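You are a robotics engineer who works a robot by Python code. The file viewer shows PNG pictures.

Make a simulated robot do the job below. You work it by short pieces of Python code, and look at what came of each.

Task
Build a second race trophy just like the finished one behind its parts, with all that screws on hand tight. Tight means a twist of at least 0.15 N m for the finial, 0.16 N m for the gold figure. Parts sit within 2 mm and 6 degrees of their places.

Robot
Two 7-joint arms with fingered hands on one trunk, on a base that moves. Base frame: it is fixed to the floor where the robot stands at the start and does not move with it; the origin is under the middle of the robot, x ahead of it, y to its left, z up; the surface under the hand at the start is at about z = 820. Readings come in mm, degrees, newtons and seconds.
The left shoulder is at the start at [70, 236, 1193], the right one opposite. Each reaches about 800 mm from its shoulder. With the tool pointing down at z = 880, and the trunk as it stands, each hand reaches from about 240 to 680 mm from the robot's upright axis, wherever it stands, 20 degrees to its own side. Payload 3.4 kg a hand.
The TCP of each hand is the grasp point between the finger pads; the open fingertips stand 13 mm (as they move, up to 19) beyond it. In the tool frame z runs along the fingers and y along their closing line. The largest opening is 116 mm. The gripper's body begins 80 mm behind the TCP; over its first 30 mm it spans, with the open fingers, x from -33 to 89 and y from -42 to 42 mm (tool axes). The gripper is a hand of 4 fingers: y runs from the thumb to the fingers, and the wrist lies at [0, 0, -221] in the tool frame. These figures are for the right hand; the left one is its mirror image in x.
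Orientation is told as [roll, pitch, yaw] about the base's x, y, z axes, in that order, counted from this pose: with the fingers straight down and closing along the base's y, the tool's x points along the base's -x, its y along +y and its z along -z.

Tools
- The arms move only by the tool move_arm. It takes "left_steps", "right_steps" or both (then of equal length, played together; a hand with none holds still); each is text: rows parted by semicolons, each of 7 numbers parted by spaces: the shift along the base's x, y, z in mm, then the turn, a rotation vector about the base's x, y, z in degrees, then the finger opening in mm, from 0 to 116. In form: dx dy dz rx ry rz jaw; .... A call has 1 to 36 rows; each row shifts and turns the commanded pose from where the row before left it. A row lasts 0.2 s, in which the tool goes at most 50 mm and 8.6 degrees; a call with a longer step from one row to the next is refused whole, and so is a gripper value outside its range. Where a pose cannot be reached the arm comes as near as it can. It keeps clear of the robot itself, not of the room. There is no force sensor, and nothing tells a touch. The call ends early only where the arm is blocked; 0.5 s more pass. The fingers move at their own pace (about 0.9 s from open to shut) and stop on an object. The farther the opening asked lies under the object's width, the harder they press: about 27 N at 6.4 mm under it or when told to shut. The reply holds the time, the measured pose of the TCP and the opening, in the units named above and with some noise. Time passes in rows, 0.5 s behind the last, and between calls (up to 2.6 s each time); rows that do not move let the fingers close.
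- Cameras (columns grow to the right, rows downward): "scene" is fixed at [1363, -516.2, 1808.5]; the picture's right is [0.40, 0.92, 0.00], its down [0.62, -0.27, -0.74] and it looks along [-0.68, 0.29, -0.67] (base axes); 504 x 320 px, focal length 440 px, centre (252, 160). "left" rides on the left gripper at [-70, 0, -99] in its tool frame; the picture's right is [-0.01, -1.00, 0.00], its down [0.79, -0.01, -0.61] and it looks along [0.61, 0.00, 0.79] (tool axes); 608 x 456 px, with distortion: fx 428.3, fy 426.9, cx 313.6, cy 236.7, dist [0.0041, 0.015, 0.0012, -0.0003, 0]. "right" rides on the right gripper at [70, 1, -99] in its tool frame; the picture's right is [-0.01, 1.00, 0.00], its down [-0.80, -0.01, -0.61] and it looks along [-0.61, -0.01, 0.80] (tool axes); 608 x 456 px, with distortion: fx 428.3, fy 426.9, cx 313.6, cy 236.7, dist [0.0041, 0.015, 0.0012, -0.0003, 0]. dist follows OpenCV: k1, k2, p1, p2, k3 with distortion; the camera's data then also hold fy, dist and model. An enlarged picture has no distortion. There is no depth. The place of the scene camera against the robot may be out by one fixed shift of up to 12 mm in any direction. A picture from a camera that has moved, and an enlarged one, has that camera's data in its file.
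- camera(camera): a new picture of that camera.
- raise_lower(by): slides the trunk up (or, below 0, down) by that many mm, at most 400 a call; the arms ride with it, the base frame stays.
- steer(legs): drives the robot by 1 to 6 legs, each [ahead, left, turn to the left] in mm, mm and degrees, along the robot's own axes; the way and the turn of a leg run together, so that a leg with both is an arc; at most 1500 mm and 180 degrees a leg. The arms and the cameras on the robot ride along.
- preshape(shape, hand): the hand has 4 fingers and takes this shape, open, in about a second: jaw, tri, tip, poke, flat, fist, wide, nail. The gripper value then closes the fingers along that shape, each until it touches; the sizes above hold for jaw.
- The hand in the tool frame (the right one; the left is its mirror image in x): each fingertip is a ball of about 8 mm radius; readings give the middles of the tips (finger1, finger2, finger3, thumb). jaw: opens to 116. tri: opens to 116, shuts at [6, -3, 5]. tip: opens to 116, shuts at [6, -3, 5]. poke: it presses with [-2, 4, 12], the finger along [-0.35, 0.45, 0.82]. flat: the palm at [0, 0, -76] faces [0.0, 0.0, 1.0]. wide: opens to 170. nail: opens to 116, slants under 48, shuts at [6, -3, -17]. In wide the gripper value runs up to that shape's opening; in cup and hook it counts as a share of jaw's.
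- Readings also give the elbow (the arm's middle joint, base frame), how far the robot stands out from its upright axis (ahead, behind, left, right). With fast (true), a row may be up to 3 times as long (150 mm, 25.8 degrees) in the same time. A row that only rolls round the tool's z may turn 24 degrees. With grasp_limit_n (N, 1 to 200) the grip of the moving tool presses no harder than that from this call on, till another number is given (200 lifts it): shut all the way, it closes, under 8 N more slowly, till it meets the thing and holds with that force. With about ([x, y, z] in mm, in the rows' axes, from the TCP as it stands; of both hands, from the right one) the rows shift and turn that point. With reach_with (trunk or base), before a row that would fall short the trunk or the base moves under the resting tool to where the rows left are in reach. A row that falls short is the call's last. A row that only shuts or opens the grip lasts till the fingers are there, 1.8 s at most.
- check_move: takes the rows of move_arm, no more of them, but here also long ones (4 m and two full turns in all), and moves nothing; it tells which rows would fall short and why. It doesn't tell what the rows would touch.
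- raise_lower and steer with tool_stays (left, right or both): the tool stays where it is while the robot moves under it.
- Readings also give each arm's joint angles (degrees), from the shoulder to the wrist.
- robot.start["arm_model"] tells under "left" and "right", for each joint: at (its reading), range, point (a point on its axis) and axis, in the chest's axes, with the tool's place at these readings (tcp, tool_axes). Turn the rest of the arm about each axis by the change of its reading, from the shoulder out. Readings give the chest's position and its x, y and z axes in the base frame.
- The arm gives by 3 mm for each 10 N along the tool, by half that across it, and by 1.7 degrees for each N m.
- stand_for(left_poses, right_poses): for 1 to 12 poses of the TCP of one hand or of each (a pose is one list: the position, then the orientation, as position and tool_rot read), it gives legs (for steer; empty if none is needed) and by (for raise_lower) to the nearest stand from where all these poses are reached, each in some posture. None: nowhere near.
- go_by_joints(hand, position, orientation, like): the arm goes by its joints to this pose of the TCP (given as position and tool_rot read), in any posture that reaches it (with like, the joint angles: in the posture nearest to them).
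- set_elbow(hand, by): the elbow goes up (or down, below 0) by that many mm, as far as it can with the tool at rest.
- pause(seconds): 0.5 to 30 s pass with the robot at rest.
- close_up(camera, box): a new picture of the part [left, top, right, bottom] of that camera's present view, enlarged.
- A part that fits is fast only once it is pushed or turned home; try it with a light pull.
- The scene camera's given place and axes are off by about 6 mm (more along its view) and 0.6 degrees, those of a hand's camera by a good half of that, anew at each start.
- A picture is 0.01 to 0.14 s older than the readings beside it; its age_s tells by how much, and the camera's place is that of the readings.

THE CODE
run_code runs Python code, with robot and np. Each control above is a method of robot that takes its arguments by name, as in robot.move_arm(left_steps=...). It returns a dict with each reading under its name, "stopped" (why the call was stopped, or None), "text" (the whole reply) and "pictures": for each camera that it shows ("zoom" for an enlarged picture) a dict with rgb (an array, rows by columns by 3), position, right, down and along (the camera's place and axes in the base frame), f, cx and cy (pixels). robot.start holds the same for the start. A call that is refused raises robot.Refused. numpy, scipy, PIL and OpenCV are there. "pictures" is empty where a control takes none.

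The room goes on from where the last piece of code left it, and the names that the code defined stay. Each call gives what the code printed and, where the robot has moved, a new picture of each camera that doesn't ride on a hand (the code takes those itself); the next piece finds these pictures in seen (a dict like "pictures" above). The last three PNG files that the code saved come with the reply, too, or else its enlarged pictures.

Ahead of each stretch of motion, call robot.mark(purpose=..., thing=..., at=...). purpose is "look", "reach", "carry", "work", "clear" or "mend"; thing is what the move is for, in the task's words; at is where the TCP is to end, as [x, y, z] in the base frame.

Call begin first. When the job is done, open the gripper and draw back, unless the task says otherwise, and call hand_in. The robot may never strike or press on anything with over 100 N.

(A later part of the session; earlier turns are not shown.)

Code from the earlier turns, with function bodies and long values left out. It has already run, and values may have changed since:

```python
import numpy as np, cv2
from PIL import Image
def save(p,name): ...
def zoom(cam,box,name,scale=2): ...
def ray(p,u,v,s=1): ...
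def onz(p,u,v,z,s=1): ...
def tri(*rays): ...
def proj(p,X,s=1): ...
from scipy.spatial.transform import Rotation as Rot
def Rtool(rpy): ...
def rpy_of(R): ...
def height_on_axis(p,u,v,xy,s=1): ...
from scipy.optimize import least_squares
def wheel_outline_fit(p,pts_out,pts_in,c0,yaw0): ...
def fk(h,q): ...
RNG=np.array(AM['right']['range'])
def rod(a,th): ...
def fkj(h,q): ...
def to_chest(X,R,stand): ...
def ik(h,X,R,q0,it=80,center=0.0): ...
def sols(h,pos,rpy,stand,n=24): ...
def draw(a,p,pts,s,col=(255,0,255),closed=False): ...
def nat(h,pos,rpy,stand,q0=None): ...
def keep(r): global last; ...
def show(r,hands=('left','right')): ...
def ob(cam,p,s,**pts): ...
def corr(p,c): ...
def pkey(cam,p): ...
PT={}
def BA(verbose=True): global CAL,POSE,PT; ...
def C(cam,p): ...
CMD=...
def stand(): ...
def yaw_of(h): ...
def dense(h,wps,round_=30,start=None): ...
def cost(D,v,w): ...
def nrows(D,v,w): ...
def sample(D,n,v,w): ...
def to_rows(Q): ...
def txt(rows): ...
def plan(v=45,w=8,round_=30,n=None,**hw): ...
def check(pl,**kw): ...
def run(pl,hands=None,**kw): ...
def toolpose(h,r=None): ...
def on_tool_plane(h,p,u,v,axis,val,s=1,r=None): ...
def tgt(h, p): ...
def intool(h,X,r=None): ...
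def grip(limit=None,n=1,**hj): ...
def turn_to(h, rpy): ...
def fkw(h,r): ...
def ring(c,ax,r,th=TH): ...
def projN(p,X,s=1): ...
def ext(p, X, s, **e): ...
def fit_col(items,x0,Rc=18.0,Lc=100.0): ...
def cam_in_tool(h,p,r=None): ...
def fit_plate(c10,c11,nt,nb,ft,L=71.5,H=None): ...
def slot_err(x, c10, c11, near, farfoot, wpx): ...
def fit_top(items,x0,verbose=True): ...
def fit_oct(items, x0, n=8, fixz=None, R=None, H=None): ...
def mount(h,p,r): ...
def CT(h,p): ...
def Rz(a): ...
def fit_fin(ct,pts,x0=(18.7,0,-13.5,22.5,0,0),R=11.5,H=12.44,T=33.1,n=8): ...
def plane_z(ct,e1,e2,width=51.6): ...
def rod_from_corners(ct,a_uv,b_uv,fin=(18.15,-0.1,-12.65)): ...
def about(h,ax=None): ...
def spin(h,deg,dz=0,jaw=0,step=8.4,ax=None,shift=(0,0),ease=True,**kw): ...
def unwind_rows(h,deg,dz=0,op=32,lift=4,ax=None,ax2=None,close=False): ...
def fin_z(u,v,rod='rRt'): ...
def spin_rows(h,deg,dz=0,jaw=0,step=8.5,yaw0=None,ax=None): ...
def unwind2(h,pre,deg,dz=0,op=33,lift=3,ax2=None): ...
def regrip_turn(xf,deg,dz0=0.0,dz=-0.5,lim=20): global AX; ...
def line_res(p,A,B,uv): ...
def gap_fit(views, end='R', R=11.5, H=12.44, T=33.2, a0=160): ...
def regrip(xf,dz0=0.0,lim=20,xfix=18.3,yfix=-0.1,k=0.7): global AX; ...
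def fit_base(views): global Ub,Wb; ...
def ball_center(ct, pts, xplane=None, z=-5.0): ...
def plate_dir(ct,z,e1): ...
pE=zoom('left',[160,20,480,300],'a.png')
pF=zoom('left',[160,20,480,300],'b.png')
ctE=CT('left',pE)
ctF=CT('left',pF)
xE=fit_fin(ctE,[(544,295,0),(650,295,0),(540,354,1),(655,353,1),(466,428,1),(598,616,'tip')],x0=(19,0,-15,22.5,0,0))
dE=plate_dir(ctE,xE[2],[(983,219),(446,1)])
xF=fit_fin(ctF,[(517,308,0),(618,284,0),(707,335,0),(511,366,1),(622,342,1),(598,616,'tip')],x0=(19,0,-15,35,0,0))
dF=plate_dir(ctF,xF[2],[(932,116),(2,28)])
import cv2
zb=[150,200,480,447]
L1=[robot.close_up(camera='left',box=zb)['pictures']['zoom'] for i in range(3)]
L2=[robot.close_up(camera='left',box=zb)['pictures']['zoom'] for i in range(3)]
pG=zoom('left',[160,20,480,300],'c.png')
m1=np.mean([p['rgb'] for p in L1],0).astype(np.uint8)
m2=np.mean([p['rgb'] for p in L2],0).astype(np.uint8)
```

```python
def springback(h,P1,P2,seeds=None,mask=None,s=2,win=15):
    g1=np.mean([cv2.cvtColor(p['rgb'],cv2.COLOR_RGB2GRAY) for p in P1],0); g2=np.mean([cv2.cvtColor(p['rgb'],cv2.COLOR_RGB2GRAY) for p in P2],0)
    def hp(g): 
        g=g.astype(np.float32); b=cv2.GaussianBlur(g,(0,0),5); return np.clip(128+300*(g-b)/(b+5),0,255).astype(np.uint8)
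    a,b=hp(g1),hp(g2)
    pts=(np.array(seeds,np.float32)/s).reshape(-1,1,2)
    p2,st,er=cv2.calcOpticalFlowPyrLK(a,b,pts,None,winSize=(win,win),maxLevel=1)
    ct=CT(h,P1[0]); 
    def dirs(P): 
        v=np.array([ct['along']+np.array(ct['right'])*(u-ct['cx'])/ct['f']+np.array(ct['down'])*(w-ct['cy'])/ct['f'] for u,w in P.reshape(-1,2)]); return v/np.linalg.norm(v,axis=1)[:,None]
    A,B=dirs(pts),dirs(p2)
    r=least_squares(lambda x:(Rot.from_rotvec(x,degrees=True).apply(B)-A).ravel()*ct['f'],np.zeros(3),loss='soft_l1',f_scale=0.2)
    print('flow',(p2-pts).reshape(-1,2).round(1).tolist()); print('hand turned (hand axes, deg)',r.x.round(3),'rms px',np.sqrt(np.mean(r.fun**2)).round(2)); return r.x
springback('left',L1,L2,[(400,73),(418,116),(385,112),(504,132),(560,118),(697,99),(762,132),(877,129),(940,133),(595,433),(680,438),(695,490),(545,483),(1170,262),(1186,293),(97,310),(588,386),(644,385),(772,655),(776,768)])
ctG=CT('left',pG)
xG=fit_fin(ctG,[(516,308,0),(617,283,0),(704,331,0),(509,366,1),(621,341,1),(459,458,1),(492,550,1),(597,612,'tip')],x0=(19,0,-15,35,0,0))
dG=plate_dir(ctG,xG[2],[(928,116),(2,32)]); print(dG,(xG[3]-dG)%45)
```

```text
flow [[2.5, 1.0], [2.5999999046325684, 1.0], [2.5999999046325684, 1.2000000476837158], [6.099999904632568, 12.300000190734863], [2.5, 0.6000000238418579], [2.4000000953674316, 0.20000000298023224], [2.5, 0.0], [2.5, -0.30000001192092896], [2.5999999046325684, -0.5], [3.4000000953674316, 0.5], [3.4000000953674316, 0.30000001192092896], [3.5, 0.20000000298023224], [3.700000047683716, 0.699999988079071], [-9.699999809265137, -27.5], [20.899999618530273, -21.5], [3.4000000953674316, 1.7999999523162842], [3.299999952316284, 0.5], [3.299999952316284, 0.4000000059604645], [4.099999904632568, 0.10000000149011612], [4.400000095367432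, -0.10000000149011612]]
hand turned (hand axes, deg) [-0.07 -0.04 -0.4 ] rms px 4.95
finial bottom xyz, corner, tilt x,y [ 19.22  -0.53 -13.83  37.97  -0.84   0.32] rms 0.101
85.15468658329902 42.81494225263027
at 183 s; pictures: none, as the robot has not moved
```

```python
print({k:np.round(v,1) for k,v in PT.items()})
s1=zoom('scene',[262,92,342,182],'a.png')
```

```text
{'bBL': array([437.1, -75.5, 843.7]), 'bBR': array([ 487.7, -240.1,  843.5]), 'bFL': array([ 346.6, -103.5,  843.7]), 'bFR': array([ 397.7, -268.6,  843.5]), 'blu2': array([534.1, 136. , 919.9]), 'bluT': array([491. , 181.8, 919.9]), 'cL': array([ 375. , -149.9,  855.5]), 'cR': array([ 394.9, -214.5,  855.5]), 'f1t': array([385.5, 158.9, 850.9]), 'f2t': array([763. ,  27.9, 849. ]), 'figF': array([577.4, -98.9, 830.9]), 'h1': array([665.3, -79.8, 833.4]), 'h2': array([769.1, -43.1, 833.3]), 'mbFB': array([537.9,  24. , 843.4]), 'mbFF': array([511.2, 114.4, 843.3]), 'mbNB': array([374.1, -25.3, 843.4]), 'mbNF': array([345.1,  64.3, 843.3]), 'mfF': array([498.2,  49.2, 990.7]), 'mfN': array([392.4,  17.9, 990.7]), 'mtFB': array([530.2,  30.6, 956.9]), 'mtFF': array([514.7,  80.7, 956.8]), 'mtNB': array([376.2, -13.8, 956.8]), 'npL': array([ 582.4, -213.2,  857.9]), 'npR': array([ 602.7, -281.7,  857.9]), 'plL': array([ 367.1, -144.6,  873.4]), 'plR': array([ 382. , -215.2,  875.1]), 'rLb': array([ 412.6, -116. ,  843.9]), 'rLt': array([ 412.6, -116. ,  968.9]), 'rRb': array([ 444.9, -221. ,  843.7]), 'rRt': array([ 444.9, -221. ,  968.9]), 'redT': array([ 650.9, -203.1,  919.9]), 'tp1': array([ 650.4, -112.2,  833.3]), 'tp2': array([633.7, -63.9, 833.5]), 'tp3': array([784.6, -11.2, 833.3]), 'tp4': array([800.5, -59.1, 833.3])}
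3.56 times; it has an f, cx and cy of its own 1563.0 74.2 241.8 (320, 504, 3)
at 183 s; pictures: a.png
```

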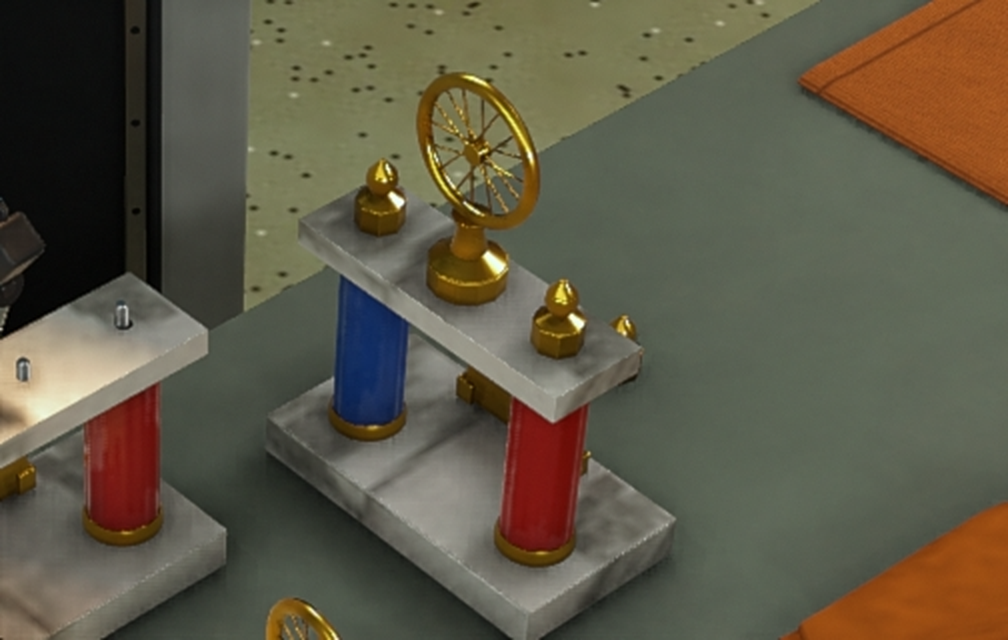

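```python
st=stand(); print(st,RNG)
stud=(PT['rRt']+PT['rLt'])/2
q0=np.array(last['left_joint angles'])
def pose(P,yaw,z,ax=18.6): return np.r_[np.array(P[:2])-(Rz(yaw)@[ax,0,0])[:2],z]
for dz in (40,60,90,120):
    s=(st[0],st[1],st[2],st[3]+dz); print('dz',dz)
    for nm,p,y in [('fin1',pose(PT['f1t'],107,834),107),('fin1',pose(PT['f1t'],62,834),62),('fin1 up',pose(PT['f1t'],107,1000),107),('mid',np.array([310,30,1040]),110),('mid2',np.array([400,30,1120]),110),('rodL',pose(PT['rLt'],131,970),131),('rodL',pose(PT['rLt'],-50,970),-50),('fig',np.array([577,-99,890]),0),('stud',np.r_[stud[:2],1030],107)]:
        q,e,a,el=nat('left',p,[0,0,y],s); print('  ',nm,y,q.round(0),round(e,1),round(a,1))
    X,R=to_chest(CMD['right']['p'],CMD['right']['R'],s); q,e,a,el=ik('right',X,R,last['right_joint angles']); print('   right',q.round(0),round(e,1))
```

```text
(134.6, -27.5, np.float64(-14.986777541516787), 1241.4) [[ -66.  170.]
 [ -23.  147.]
 [-147.  147.]
 [   2.  144.]
 [-164.  164.]
 [-115.  115.]
 [-172.  172.]]
dz 40
   fin1 107 [  23.   73.  -82.  137. -146.   69.  106.] 0.0 0.0
   fin1 62 [  20.   73.  -81.  139. -149.   70.   63.] 0.0 0.0
   fin1 up 107 [  44.  102.  -67.  144. -110.   76.  101.] 148.8 23.1
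   mid 110 [  99.   38. -102.  144.  -94.   81.  158.] 104.1 17.5
   mid2 110 [112.  50. -93. 144. -70.  86. 131.] 22.8 4.0
   rodL 131 [  88.   13. -105.  113.  -98.   77.  158.] 0.0 0.0
   rodL -50 [  88.   16. -106.  122. -100.   77.  -18.] 0.0 0.0
   fig 0 [  74.   21. -100.   87. -105.   74.   -5.] 0.0 0.0
   stud 107 [  98.    6. -102.  107.  -85.   78.  131.] 0.0 0.0
   right [  59.   47. -100.   81.  -48.   62.  -24.] 0.0
dz 60
   fin1 107 [  22.   71.  -83.  133. -148.   67.  106.] 0.0 0.0
   fin1 62 [  19.   71.  -82.  135. -151.   68.   62.] 0.0 0.0
   fin1 up 107 [  39.   97.  -69.  144. -118.   77.  103.] 131.4 20.0
   mid 110 [  95.   37. -107.  144. -102.   82.  159.] 99.8 16.7
   mid2 110 [108.  50. -95. 144. -76.  85. 132.] 28.8 5.1
   rodL 131 [  84.   13. -106.  112. -102.   77.  157.] 0.0 0.0
   rodL -50 [  85.   16. -107.  121. -104.   77.  -18.] 0.0 0.0
   fig 0 [  71.   20. -100.   85. -107.   73.   -6.] 0.0 0.0
   stud 107 [  94.    6. -102.  106.  -89.   77.  132.] 0.0 0.0
   right [  56.   44. -100.   77.  -47.   62.  -27.] 0.0
dz 90
   fin1 107 [  21.   67.  -84.  127. -151.   64.  106.] 0.0 0.0
   fin1 62 [  18.   67.  -83.  129. -153.   65.   62.] 0.0 0.0
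   fin1 up 107 [  32.   89.  -71.  144. -127.   77.  105.] 99.2 14.7
   mid 110 [  87.   35. -112.  144. -113.   83.  160.] 86.3 14.2
   mid2 110 [102.  50. -98. 144. -85.  84. 134.] 33.7 5.9
   rodL 131 [  79.   12. -107.  109. -107.   76.  157.] 0.0 0.0
   rodL -50 [  79.   16. -108.  118. -110.   77.  -19.] 0.0 0.0
   fig 0 [  67.   18. -100.   80. -110.   70.   -8.] 0.0 0.0
   stud 107 [  89.    6. -104.  105.  -94.   77.  132.] 0.0 0.0
   right [  53.   40. -100.   69.  -46.   62.  -31.] 0.0
dz 120
   fin1 107 [  19.   64.  -85.  121. -152.   61.  105.] 0.0 0.0
   fin1 62 [  16.   64.  -84.  122. -155.   62.   62.] 0.0 0.0
   fin1 up 107 [  31.   84.  -76.  144. -134.   76.  106.] 63.4 9.1
   mid 110 [  80.   35. -116.  144. -122.   85.  158.] 65.6 10.6
   mid2 110 [  95.   50. -100.  144.  -93.   84.  135.] 33.2 5.8
   rodL 131 [  74.   12. -107.  106. -112.   75.  155.] 0.0 0.0
   rodL -50 [  73.   16. -109.  115. -115.   76.  -21.] 0.0 0.0
   fig 0 [  63.   16. -100.   75. -112.   68.  -10.] 0.0 0.0
   stud 107 [  84.    5. -105.  103.  -99.   77.  131.] 0.0 0.0
   right [  50.   35. -100.   60.  -45.   63.  -36.] 0.0
at 183 s; pictures: none, as the robot has not moved
```

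```python
def simpath(h,D,s,q,R0,step=6,verbose=True):
    out=[]
    for d in list(D[::step])+[D[-1]]:
        R=Rot.from_rotvec(d[3:6],degrees=True).as_matrix()@R0
        X,Rc=to_chest(d[:3],R,s); q,e,a,el=ik(h,X,Rc,q,it=40,center=4); out.append(np.r_[d[:3],q,e,a])
    out=np.array(out)
    if verbose:
        for o in out[::3]: print(o.round(0))
        print('max err',out[:,-2].max().round(1),'max J4',out[:,6].max().round(0))
    return out
dz=95; s=(st[0],st[1],st[2],st[3]+dz)
start=dict(p=CMD['left']['p']+[0,0,dz],R=CMD['left']['R'],j=31)
Pf=pose(PT['f1t'],107,885)
wps=[((560,-60,1060),35,34),((565,150,1020),70,34),((450,165,915),85,34),(Pf,85.1,34)]
D=dense('left',wps,[90,90,40],start=start)
o=simpath('left',D,s,q0,CMD['left']['R'])
```

```text
[ 427. -228. 1065.   94.   -6. -102.   91.  -86.   77.   43.    0.    0.]
[ 462. -184. 1064.   94.    5. -102.   98.  -88.   78.   49.    0.    0.]
[ 497. -140. 1062.   93.   15. -103.  103.  -89.   78.   53.    0.    0.]
[ 556.  -23. 1052.   91.   40. -102.  113.  -94.   79.   61.    0.    0.]
[ 562.   38. 1041.   84.   53.  -98.  119.  -99.   81.   65.    0.    0.]
[ 563.   53. 1038.   82.   56.  -96.  120. -100.   82.   66.    0.    0.]
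[ 555.  119. 1018.   75.   70.  -93.  125. -104.   79.   70.    0.    0.]
[ 503.  158.  964.   55.   79.  -87.  132. -117.   72.   82.    0.    0.]
[ 491.  160.  952.   47.   79.  -82.  133. -120.   71.   85.    0.    0.]
[ 474.  162.  937.   39.   80.  -79.  134. -125.   69.   89.    0.    0.]
[ 420.  153.  900.   28.   76.  -81.  136. -139.   68.  101.    0.    0.]
[ 407.  148.  893.   24.   75.  -79.  137. -143.   68.  103.    0.    0.]
[ 394.  142.  886.   21.   73.  -80.  137. -146.   69.  105.    0.    0.]
max err 0.0 max J4 137.0
at 183 s; pictures: none, as the robot has not moved
```

```python
robot.mark(purpose='clear',thing='finial',at=[427,-228,1065])
r=robot.raise_lower(by=95,tool_stays='right'); show(r,('left','right'))
CMD['left']['p']=CMD['left']['p']+[0,0,95]
print(r['text'][:300])
pl=plan(v=47,w=8,round_=[90,90,40],left=wps); check(pl)
sB=zoom('scene',[192,122,276,202],'b.png')
pH=zoom('left',[0,0,608,456],'a.png')
```

```text
t 185.4 stopped: None | base [129.8, -20.8, -14.9] chest [134.5, -28.5, 1336.1]
  left [425.8, -227.9, 1066.9] [0.2, 0.1, 21.8] open 30.0 q [97.0, -6.5, -103.7, 91.3, -83.2, 75.5, 42.9] 
     tips [[-19.4, 23.5, 4.9], [18.9, 23.2, 4.8], [19.3, -22.6, 4.7], [-19.3, -24.0, 4.7]]
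  right [437.8, -236.1, 850.6] [-0.1, -51.9, 106.9] open 84.9 q [52.9, 39.9, -100.5, 68.8, -46.0, 61.2, -31.7] 
     tips [[18.7, 56.1, 4.0], [-19.3, 45.1, 5.8], [-19.5, -45.1, 4.8], [19.5, -53.2, 3.5]]
clock: 185.4
left_position: [425.8, -227.9, 1066.9]
left_tool_rot: [0.2, 0.1, 21.8]
left_opening: 30.0
left_shape: tri
left_fingertips: [[-19.4, 23.5, 4.9], [18.9, 23.2, 4.8], [19.3, -22.6, 4.7], [-19.3, -24.0, 4.7]]
left_joint angles: [97.0, -6.5, -103.7, 91.3, -83.2, 75.5, 42.9]
left_elbow: [504.6
{'left': 15} every row is in reach
left fingertips at the last pose, as now bent (base frame): [[361.0, 152.0, 882.0], [373.0, 116.0, 882.0], [417.0, 130.0, 882.0], [407.0, 166.0, 882.0]]
4.00 times; it has an f, cx and cy of its own 1758.4 324.0 152.0 (320, 504, 3)
1.00 times; it has an f, cx and cy of its own 426.4 313.0 236.1 (454, 608, 3)
at 185 s; pictures: scene, b.png, a.png
```

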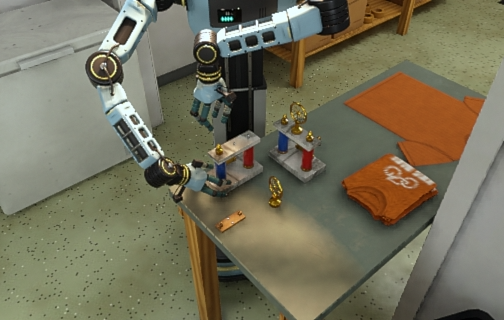

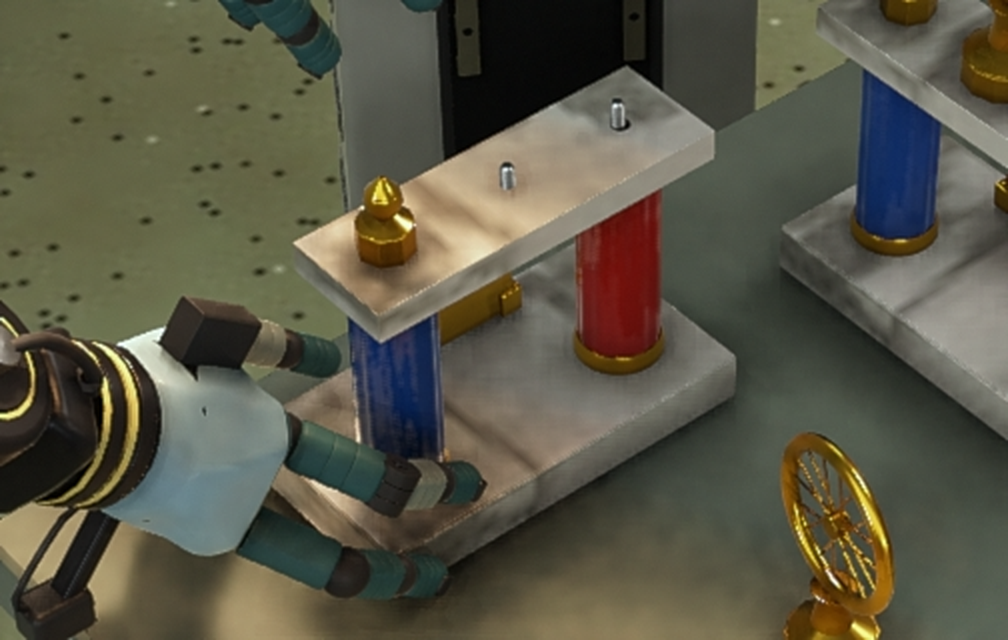

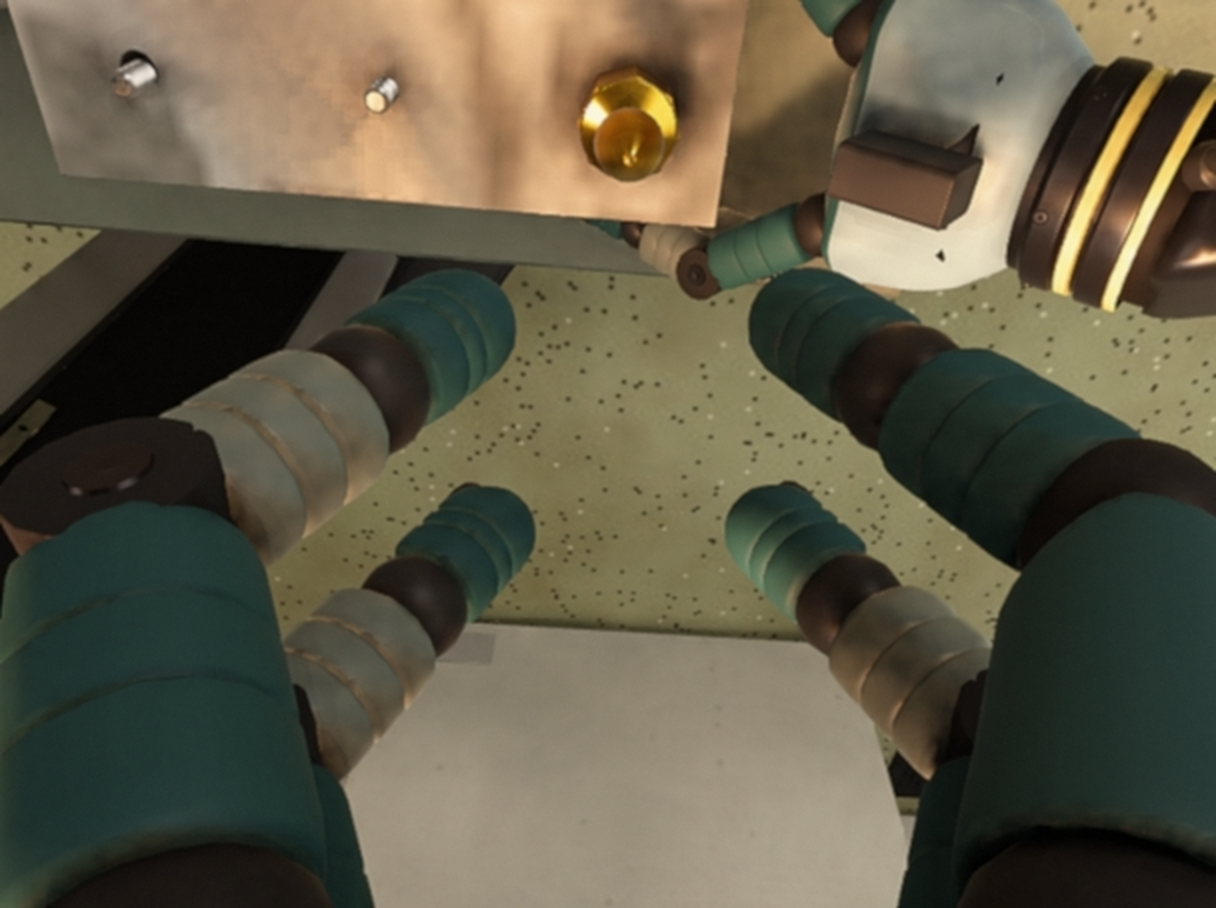

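```python
pH1=zoom('left',[10,0,230,120],'a.png')
pH2=zoom('left',[200,0,420,120],'b.png')
```

```text
2.79 times; it has an f, cx and cy of its own 1194.4 840.4 666.9 (454, 608, 3)
2.76 times; it has an f, cx and cy of its own 1183.8 313.7 660.9 (454, 608, 3)
at 185 s; pictures: a.png, b.png
```

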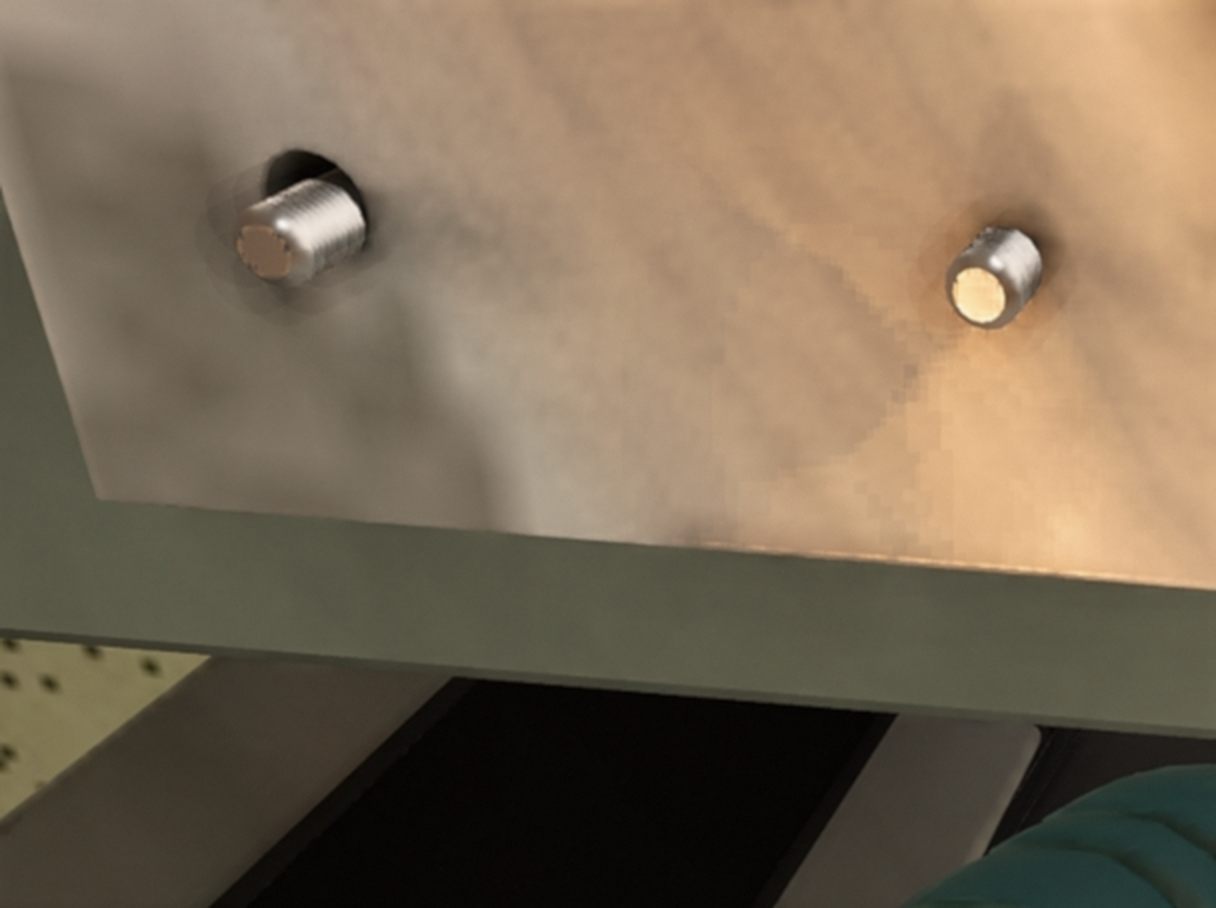

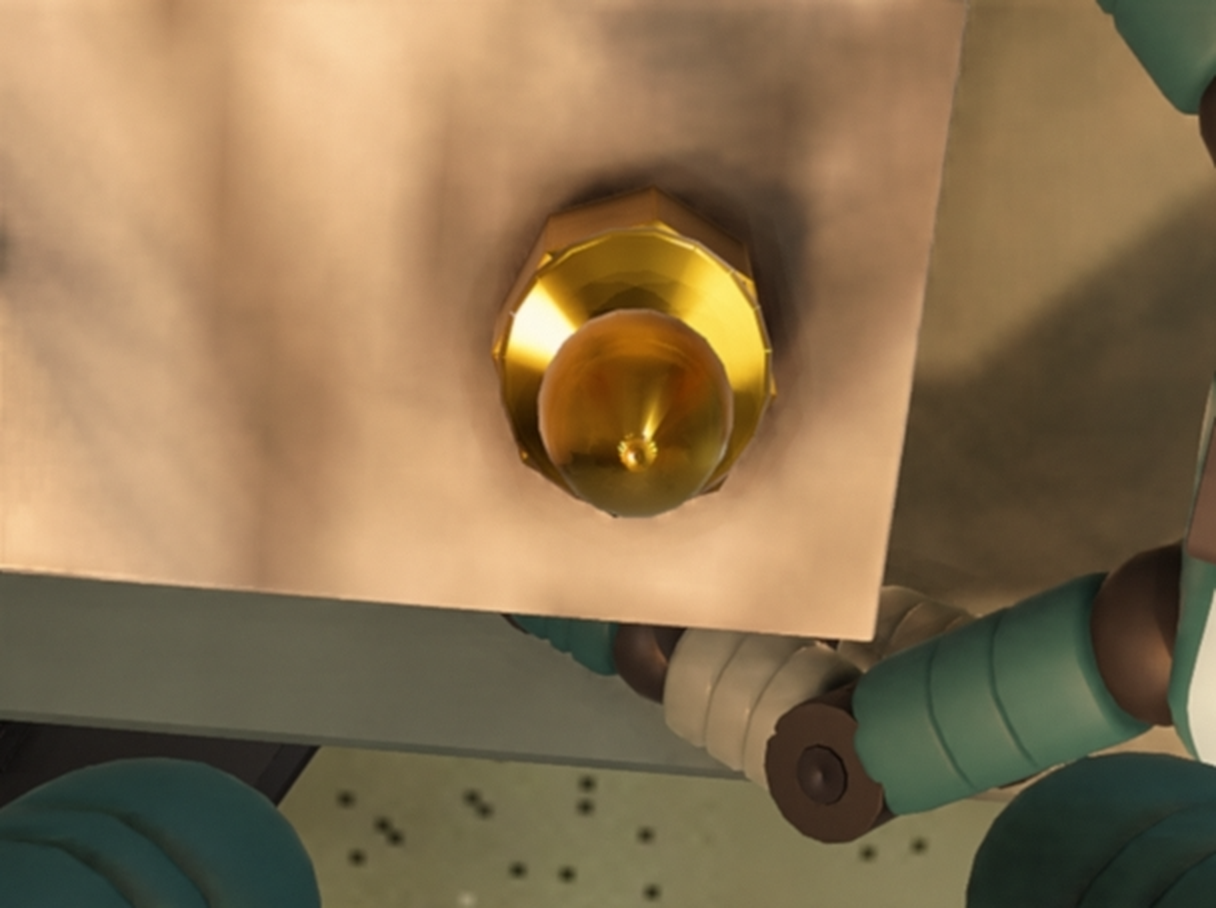

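```python
c1=CT('left',pH1); c2=CT('left',pH2)
xf=fit_fin(c2,[(551,215,0),(654,186,0),(744,243,0),(657,221,1),(546,252,1),(492,355,1),(522,461,1),(617,517,1),(720,489,1),(775,391,1),(637,454,'tip')],x0=(19,0,-109,38,0,0))
from scipy.optimize import brentq
f=lambda z: np.linalg.norm(onz(c1,97,498,z,2)-onz(c2,873,640,z,2))-159.6
zp=brentq(f,-150,-50); print('plate z',zp)
zp=-109.0
LF=onz(c1,97,498,zp,2); RF=onz(c2,873,640,zp,2); print(np.linalg.norm(LF-RF))
w=(LF-RF)/np.linalg.norm(LF-RF); u=np.array([w[1],-w[0],0]); cen=(LF+RF)/2+25.8*u
def rel(P): return np.round([(P-cen)@u,(P-cen)@w],2)
rodL=onz(c1,264,252,zp+12.2,2); studT=onz(c1,978,295,zp+10,2); hole=onz(c1,316,200,zp,2); studB=onz(c1,1008,262,zp,2)
fin=onz(c2,637,454,zp+33.1,2)
print('rodL',rel(rodL),'hole',rel(hole),'stud top',rel(studT),'stud base',rel(studB),'finial',rel(fin))
W=lambda P: CMD['left']['p']+Rz(yaw_of('left'))@P
print('world (cmd based): rodL',W(rodL).round(1),'stud',W(studT).round(1),'finial',W(fin).round(1))
```

```text
finial bottom xyz, corner, tilt x,y [  18.56   -0.71 -110.15   37.43   -0.21   -0.05] rms 0.08
plate z -108.91445653749216
159.6653508466696
rodL [-0.95 53.77] hole [ 0.11 54.96] stud top [-0.12  0.18] stud base [ 0.02 -0.01] finial [ -1.01 -55.77]
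world (cmd based): rodL [ 413.  -116.9  968.4] stud [ 429.5 -167.9  966.2] finial [ 445.1 -221.6  989.3]
at 185 s; pictures: none, as the robot has not moved
```

```python
PT['rLt']=np.array([413.0,-116.9,968.9]); PT['stud']=np.array([429.5,-167.9,966.7]); PT['rRt']=np.array([445.1,-221.6,968.9])
robot.mark(purpose='reach',thing='finial',at=[float(v) for v in Pf.round(0)])
r=run(pl)
pI=zoom('left',[200,0,440,180],'a.png')
full=robot.camera(camera='left')['pictures']['left']; Image.fromarray(full['rgb']).resize((1216,912),Image.LANCZOS).save('c.png')
```

```text
t 189.9 stopped: None | base [129.8, -20.8, -14.9] chest [134.9, -25.3, 1339.0]
  left [392.3, 142.0, 886.1] [0.2, 0.0, 107.0] open 32.9 q [63.2, 69.2, -124.0, 136.4, -145.2, 62.0, 117.1] 
     tips [[-19.4, 23.5, 4.9], [19.8, 24.9, 4.7], [19.1, -24.7, 5.0], [-18.7, -24.4, 4.5]]
   cmd left [391.  141.1 885. ] [  0.   0. 107.] meas-cmd [1.3 0.9 1.1]
2.52 times; it has an f, cx and cy of its own 1079.0 287.7 597.7 (454, 608, 3)
at 190 s; pictures: scene, a.png, c.png
```

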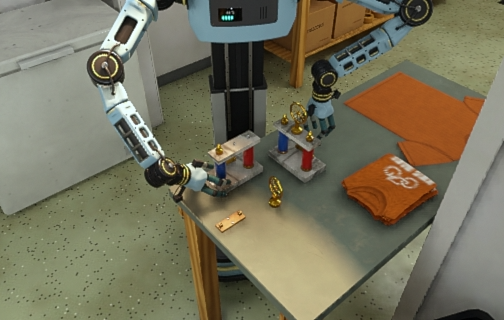

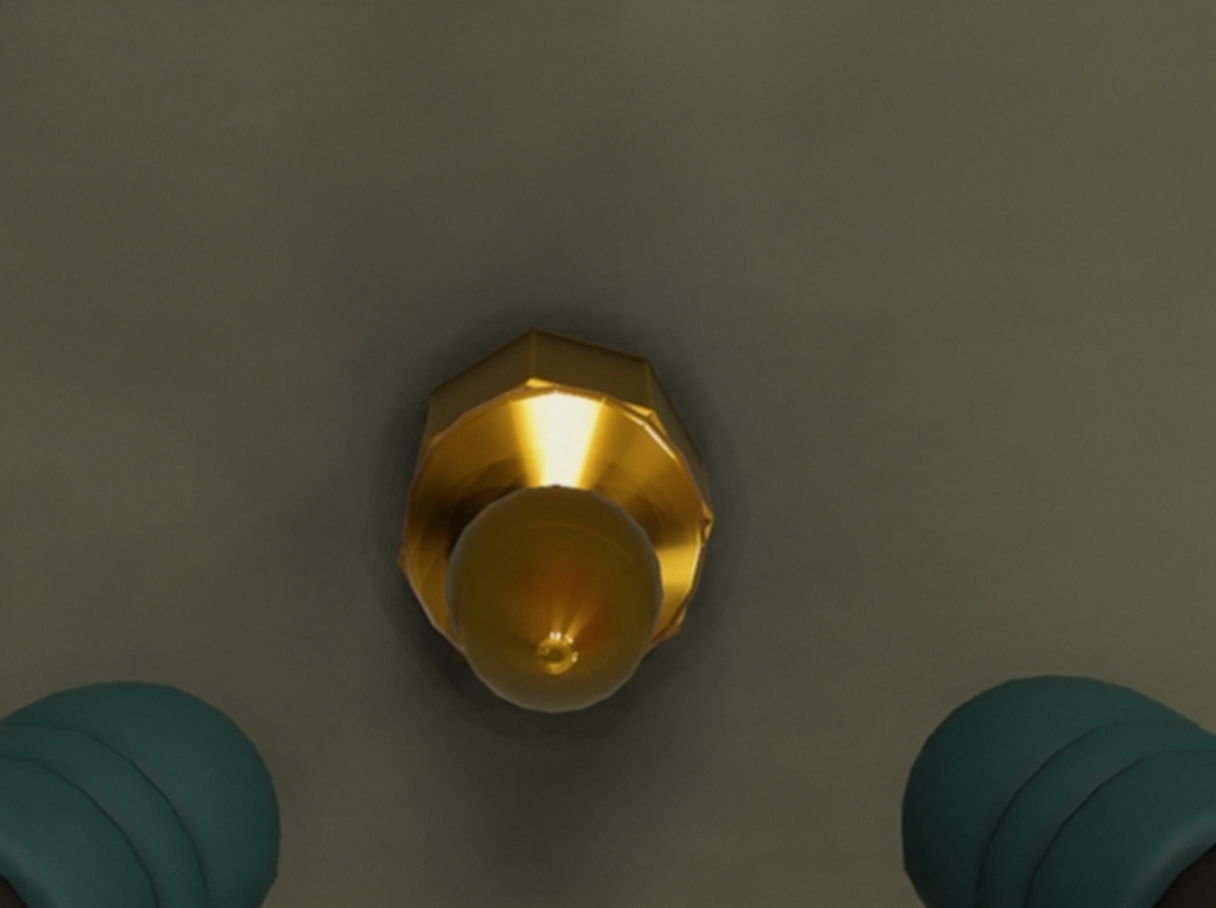

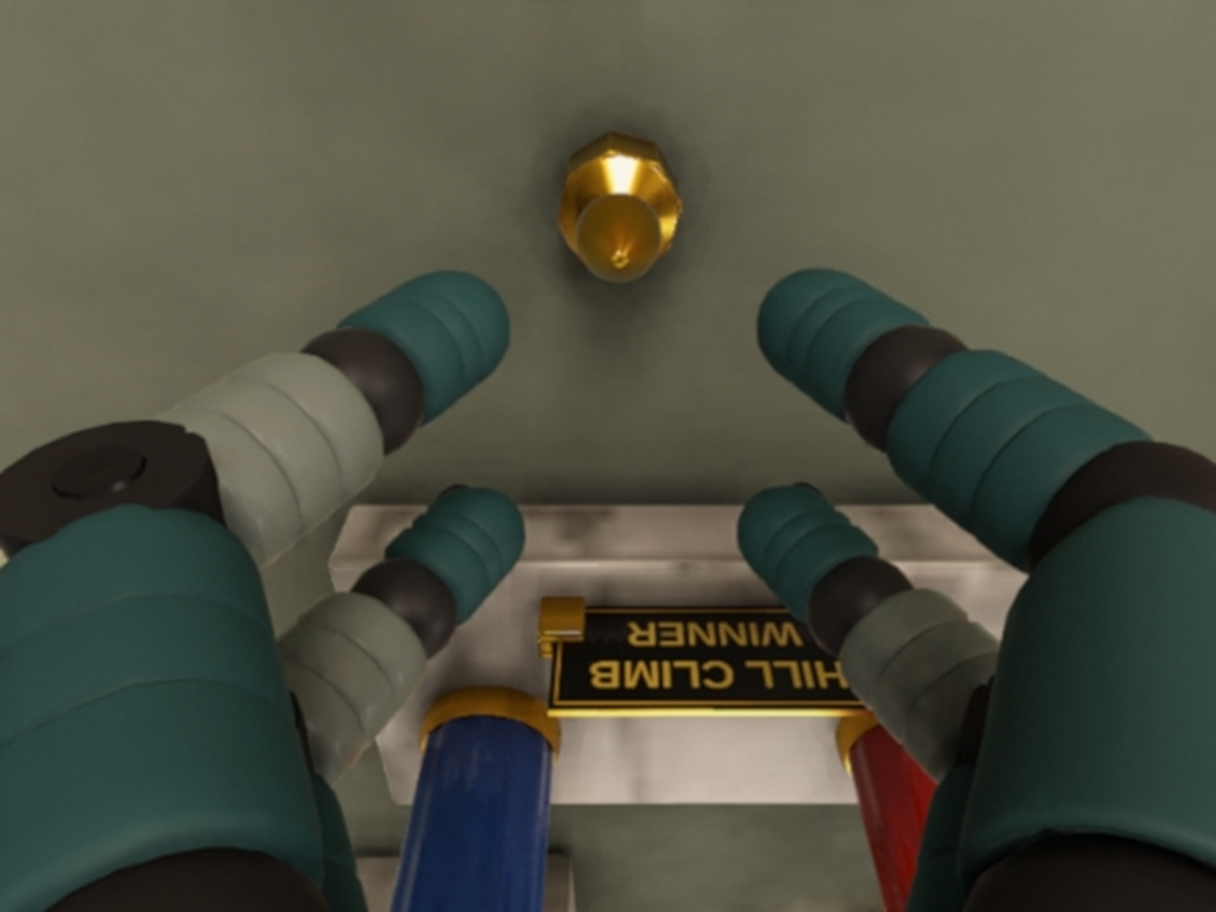

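```python
cI=CT('left',pI)
xI=fit_fin(cI,[(533,327,0),(649,358,0),(433,391,0),(533,378,1),(654,411,1),(713,519,1),(679,634,1),(398,563,1),(557,653,'tip')],x0=(19,0,-66,8,0,0))
```

```text
finial bottom xyz, corner, tilt x,y [ 16.3    1.75 -64.88   7.79   0.17   0.44] rms 0.064
at 190 s; pictures: none, as the robot has not moved
```

```python
y0=yaw_of('left'); a=xI[3]-22.5
F=CMD['left']['p']+Rz(y0)@xI[:3]; print('finial (cmd frame)',F.round(1))
T=F-Rz(y0+a)@np.array([18.6,-0.2,-14.6])
robot.mark(purpose='reach',thing='finial',at=[float(v) for v in T.round(0)])
pl=plan(v=16,w=6,round_=10,left=[(T+[0,0,24],a,33),(T,a,30)])
r=run(pl)
pJ=zoom('left',[160,20,480,300],'a.png')
```

```text
finial (cmd frame) [384.5 156.2 820.1]
t 191.8 stopped: None | base [129.8, -20.8, -14.9] chest [134.7, -25.4, 1338.8]
  left [385.3, 138.4, 837.0] [0.3, -0.1, 92.2] open 29.5 q [56.5, 61.8, -124.0, 127.2, -150.0, 57.7, 107.0] 
     tips [[-19.2, 22.8, 4.6], [18.9, 23.1, 5.2], [18.8, -23.1, 5.1], [-18.3, -23.7, 5.4]]
   cmd left [385.1 137.6 834.7] [ 0.   0.  92.3] meas-cmd [0.2 0.8 2.3]
1.62 times; it has an f, cx and cy of its own 693.0 293.5 351.6 (454, 608, 3)
at 192 s; pictures: scene, a.png
```

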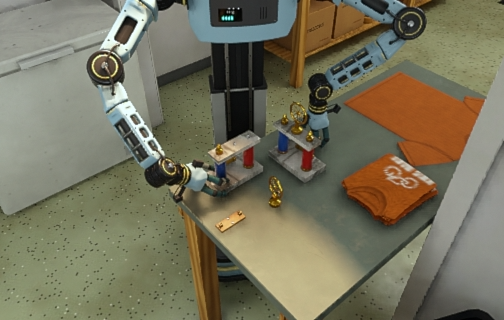

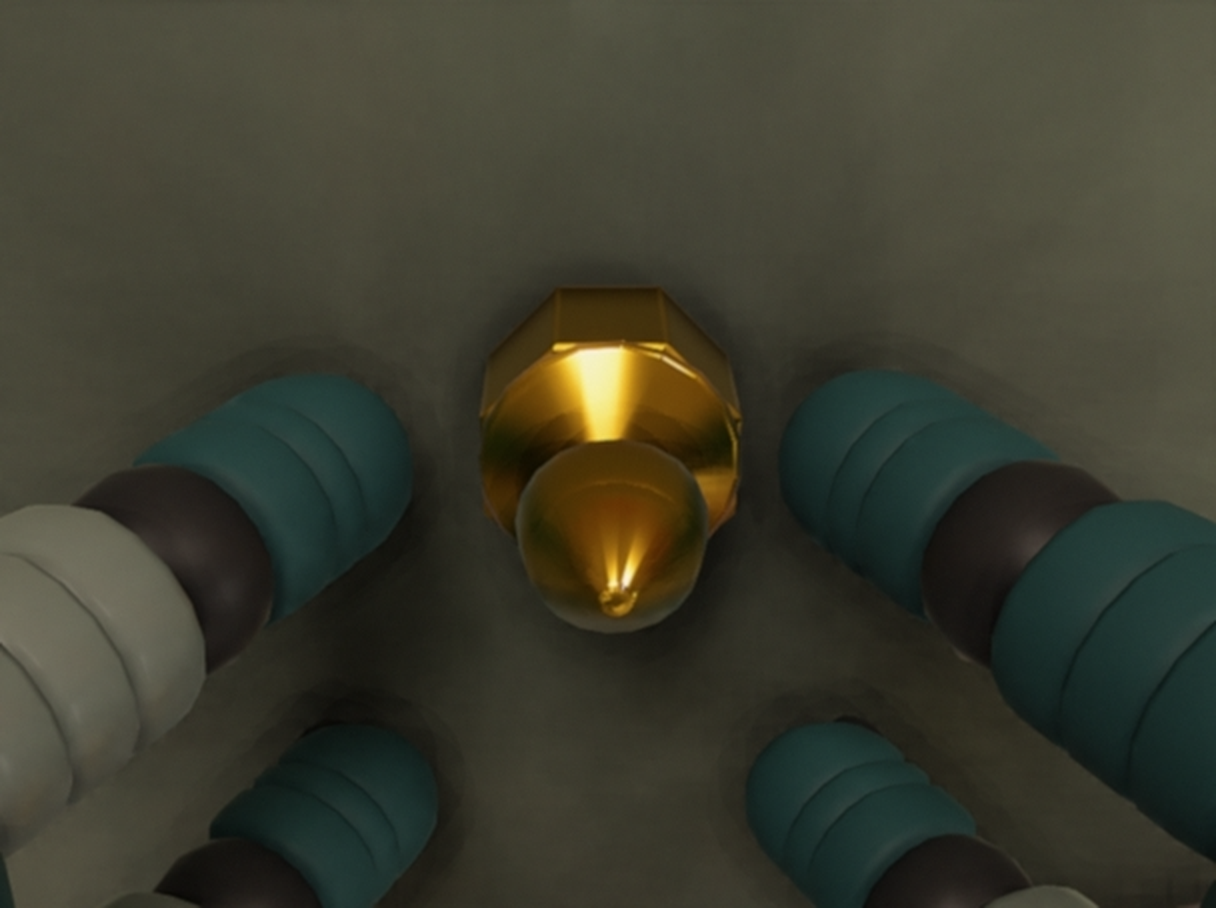

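```python
cJ=CT('left',pJ)
xJ=fit_fin(cJ,[(557,289,0),(659,289,0),(554,345,1),(667,343,1),(479,419,1),(742,418,1),(736,509,1),(618,600,'tip')],x0=(19,0,-16,22.5,0,0))
```

```text
finial bottom xyz, corner, tilt x,y [ 18.52  -1.35 -16.35  23.22   0.1    0.52] rms 0.089
at 192 s; pictures: none, as the robot has not moved
```

```python
d=Rz(yaw_of('left'))@np.array([0,-0.9,0])
rows=np.array([[d[0],d[1],-2.2,0,0,0.5,26],[0,0,0,0,0,0,25]]+[[0,0,0,0,0,0,0]]*4,float)
r=run({'left':rows},grasp_limit_n=20)
pK=zoom('left',[160,20,480,300],'a.png')
```

```text
t 194.0 stopped: None | base [129.8, -20.8, -14.9] chest [134.7, -25.3, 1338.8]
  left [385.8, 138.5, 835.0] [0.4, -0.3, 92.7] open 10.4 q [56.3, 61.6, -123.8, 126.7, -149.9, 57.6, 107.3] 
     tips [[-19.8, 18.0, 3.4], [18.9, 4.3, 3.3], [18.0, -4.9, 3.1], [-18.4, -12.8, 4.3]]
   cmd left [386.  137.6 832.5] [ 0.   0.  92.8] meas-cmd [-0.2  0.9  2.5]
1.62 times; it has an f, cx and cy of its own 693.0 293.5 351.6 (454, 608, 3)
at 194 s; pictures: scene, a.png
```

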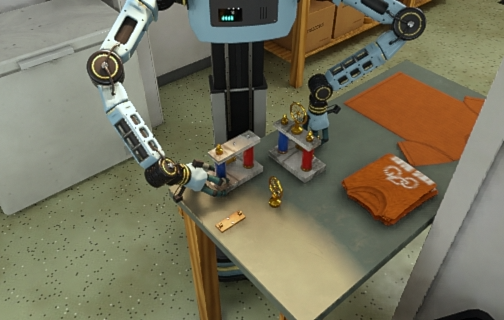

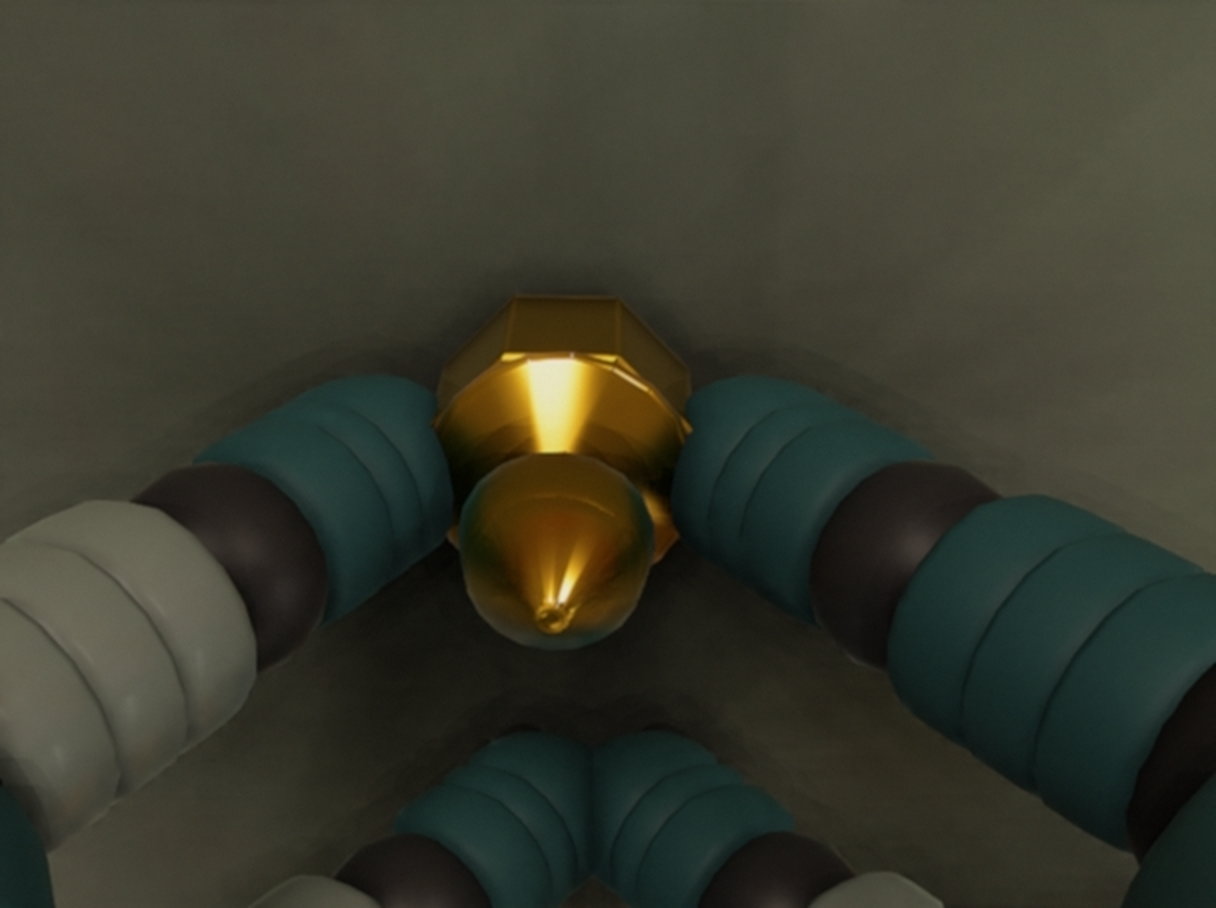

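```python
cK=CT('left',pK)
xK=fit_fin(cK,[(515,296,0),(620,298,0),(505,354,1),(619,357,1),(432,427,1),(691,432,1),(553,618,'tip')],x0=(19,2,-14,22.5,0,0))
AX=np.array([xK[0],xK[1],0])
y0=yaw_of('left'); yT=128
Tg=np.r_[PT['rLt'][:2]-(Rz(yT)@AX)[:2],968.9+14.2+16]
print(Tg)
p0=CMD['left']['p']
wps=[(p0+[8,3,40],0,0),((470,170,925),-5,0),((570,150,1030),-5,0),((565,-50,1050),10,0),(Tg+[0,0,22],yT-y0,0),(Tg,yT-y0,0)]
pl=plan(v=42,w=7,round_=[20,50,80,80,15],left=wps); check(pl)
D=dense('left',wps,[20,50,80,80,15]); o=simpath('left',D,stand(),np.array(last['left_joint angles']),CMD['left']['R'])
print(pl['left'].round(1))
```

```text
finial bottom xyz, corner, tilt x,y [ 18.19   2.39 -15.47  21.83  -1.46  -0.49] rms 0.08
[ 426.08 -129.76  999.1 ]
{'left': 17} every row is in reach
left fingertips at the last pose, as now bent (base frame): [[399.0, -126.0, 997.0], [433.0, -148.0, 998.0], [440.0, -142.0, 998.0], [423.0, -107.0, 997.0]]
[ 386.  138.  833.   42.   64. -108.  126. -151.   60.  101.    0.    0.]
[ 388.  138.  842.   28.   66.  -92.  128. -151.   64.   95.    0.    0.]
[ 390.  139.  851.   24.   68.  -86.  129. -150.   66.   93.    0.    0.]
[ 401.  143.  876.   24.   71.  -82.  133. -146.   68.   90.    0.    0.]
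[ 416.  149.  888.   25.   73.  -79.  134. -142.   68.   86.    0.    0.]
[ 426.  153.  895.   25.   75.  -77.  134. -139.   68.   83.    0.    0.]
[ 462.  164.  921.   29.   78.  -73.  133. -130.   69.   75.    0.    0.]
[ 507.  163.  963.   38.   78.  -69.  131. -118.   74.   68.    0.    0.]
[ 514.  161.  971.   41.   78.  -70.  131. -116.   75.   67.    0.    0.]
[ 529.  157.  988.   46.   77.  -71.  129. -113.   78.   66.    0.    0.]
[ 568.   70. 1038.   67.   59.  -80.  120. -105.   88.   80.    0.    0.]
[ 568.   52. 1040.   77.   55.  -91.  119. -102.   84.   84.    0.    0.]
[ 567.   34. 1042.   81.   51.  -95.  117. -100.   82.   88.    0.    0.]
[ 532.  -62. 1042.   85.   32.  -99.  111.  -98.   81.  113.    0.    0.]
[ 479.  -99. 1032.   87.   22. -103.  112.  -98.   78.  134.    0.    0.]
[ 453. -114. 1027.   87.   18. -104.  113.  -98.   77.  144.    0.    0.]
[ 431. -127. 1020.   87.   13. -105.  112.  -99.   77.  153.    0.    0.]
[ 426. -130. 1008.   85.   12. -106.  112. -101.   76.  154.    0.    0.]
[ 426. -130. 1004.   84.   12. -106.  111. -102.   76.  154.    0.    0.]
[ 426. -130.  999.   83.   12. -106.  111. -103.   76.  154.    0.    0.]
max err 0.0 max J4 134.0
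[[  3.9   1.5  19.6   0.    0.    0.    0. ]
 [ 20.7   8.   31.9   0.    0.   -1.1   0. ]
 [ 31.4  11.8  21.9   0.    0.   -2.    0. ]
 [ 30.8   6.1  24.8   0.    0.   -1.4   0. ]
 [ 28.9  -1.4  27.6   0.    0.   -0.5   0. ]
 [ 27.3  -6.1  28.7   0.    0.    0.1   0. ]
 [ 23.6 -17.9  26.4   0.    0.    1.    0. ]
 [ 13.  -33.1  17.5   0.    0.    2.3   0. ]
 [  2.3 -39.2   7.3   0.    0.    2.9   0. ]
 [ -1.  -39.9   4.    0.    0.    3.    0. ]
 [ -6.3 -39.4   2.5   0.    0.    3.7   0. ]
 [-17.3 -35.9  -0.8   0.    0.    5.    0. ]
 [-27.5 -28.6  -4.3   0.    0.    5.9   0. ]
 [-33.4 -21.   -6.8   0.    0.    6.2   0. ]
 [-34.2 -19.6  -7.1   0.    0.    6.2   0. ]
 [-21.9 -12.6 -12.6   0.    0.    4.    0. ]
 [ -0.3  -0.2 -14.    0.    0.    0.    0. ]]
at 194 s; pictures: scene
```

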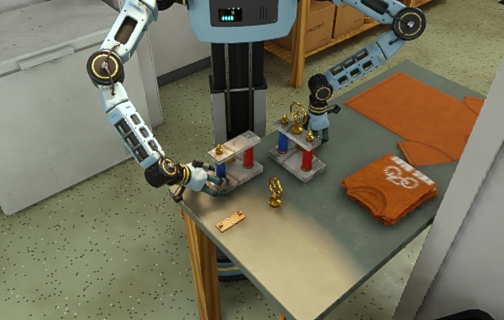

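```python
robot.mark(purpose='carry',thing='finial',at=[float(v) for v in Tg.round(0)])
r=run(pl)
pL=zoom('left',[160,0,480,280],'a.png')
sL=zoom('scene',[222,112,272,152],'b.png')
```

```text
t 198.1 stopped: None | base [129.8, -20.8, -14.9] chest [134.0, -27.4, 1334.0]
  left [423.9, -129.9, 999.8] [0.1, -0.1, 127.9] open 10.5 q [80.7, 13.3, -103.0, 112.2, -104.4, 79.5, 154.2] 
     tips [[-19.8, 18.0, 3.4], [18.9, 4.3, 3.3], [18.0, -4.9, 3.1], [-18.4, -12.8, 4.3]]
   cmd left [ 426.1 -129.8  999.1] [  0.   0. 128.] meas-cmd [-2.2 -0.1  0.7]
1.62 times; it has an f, cx and cy of its own 693.2 293.5 384.0 (454, 608, 3)
8.00 times; it has an f, cx and cy of its own 3516.8 292.0 384.0 (320, 504, 3)
at 198 s; pictures: scene, a.png, b.png
```

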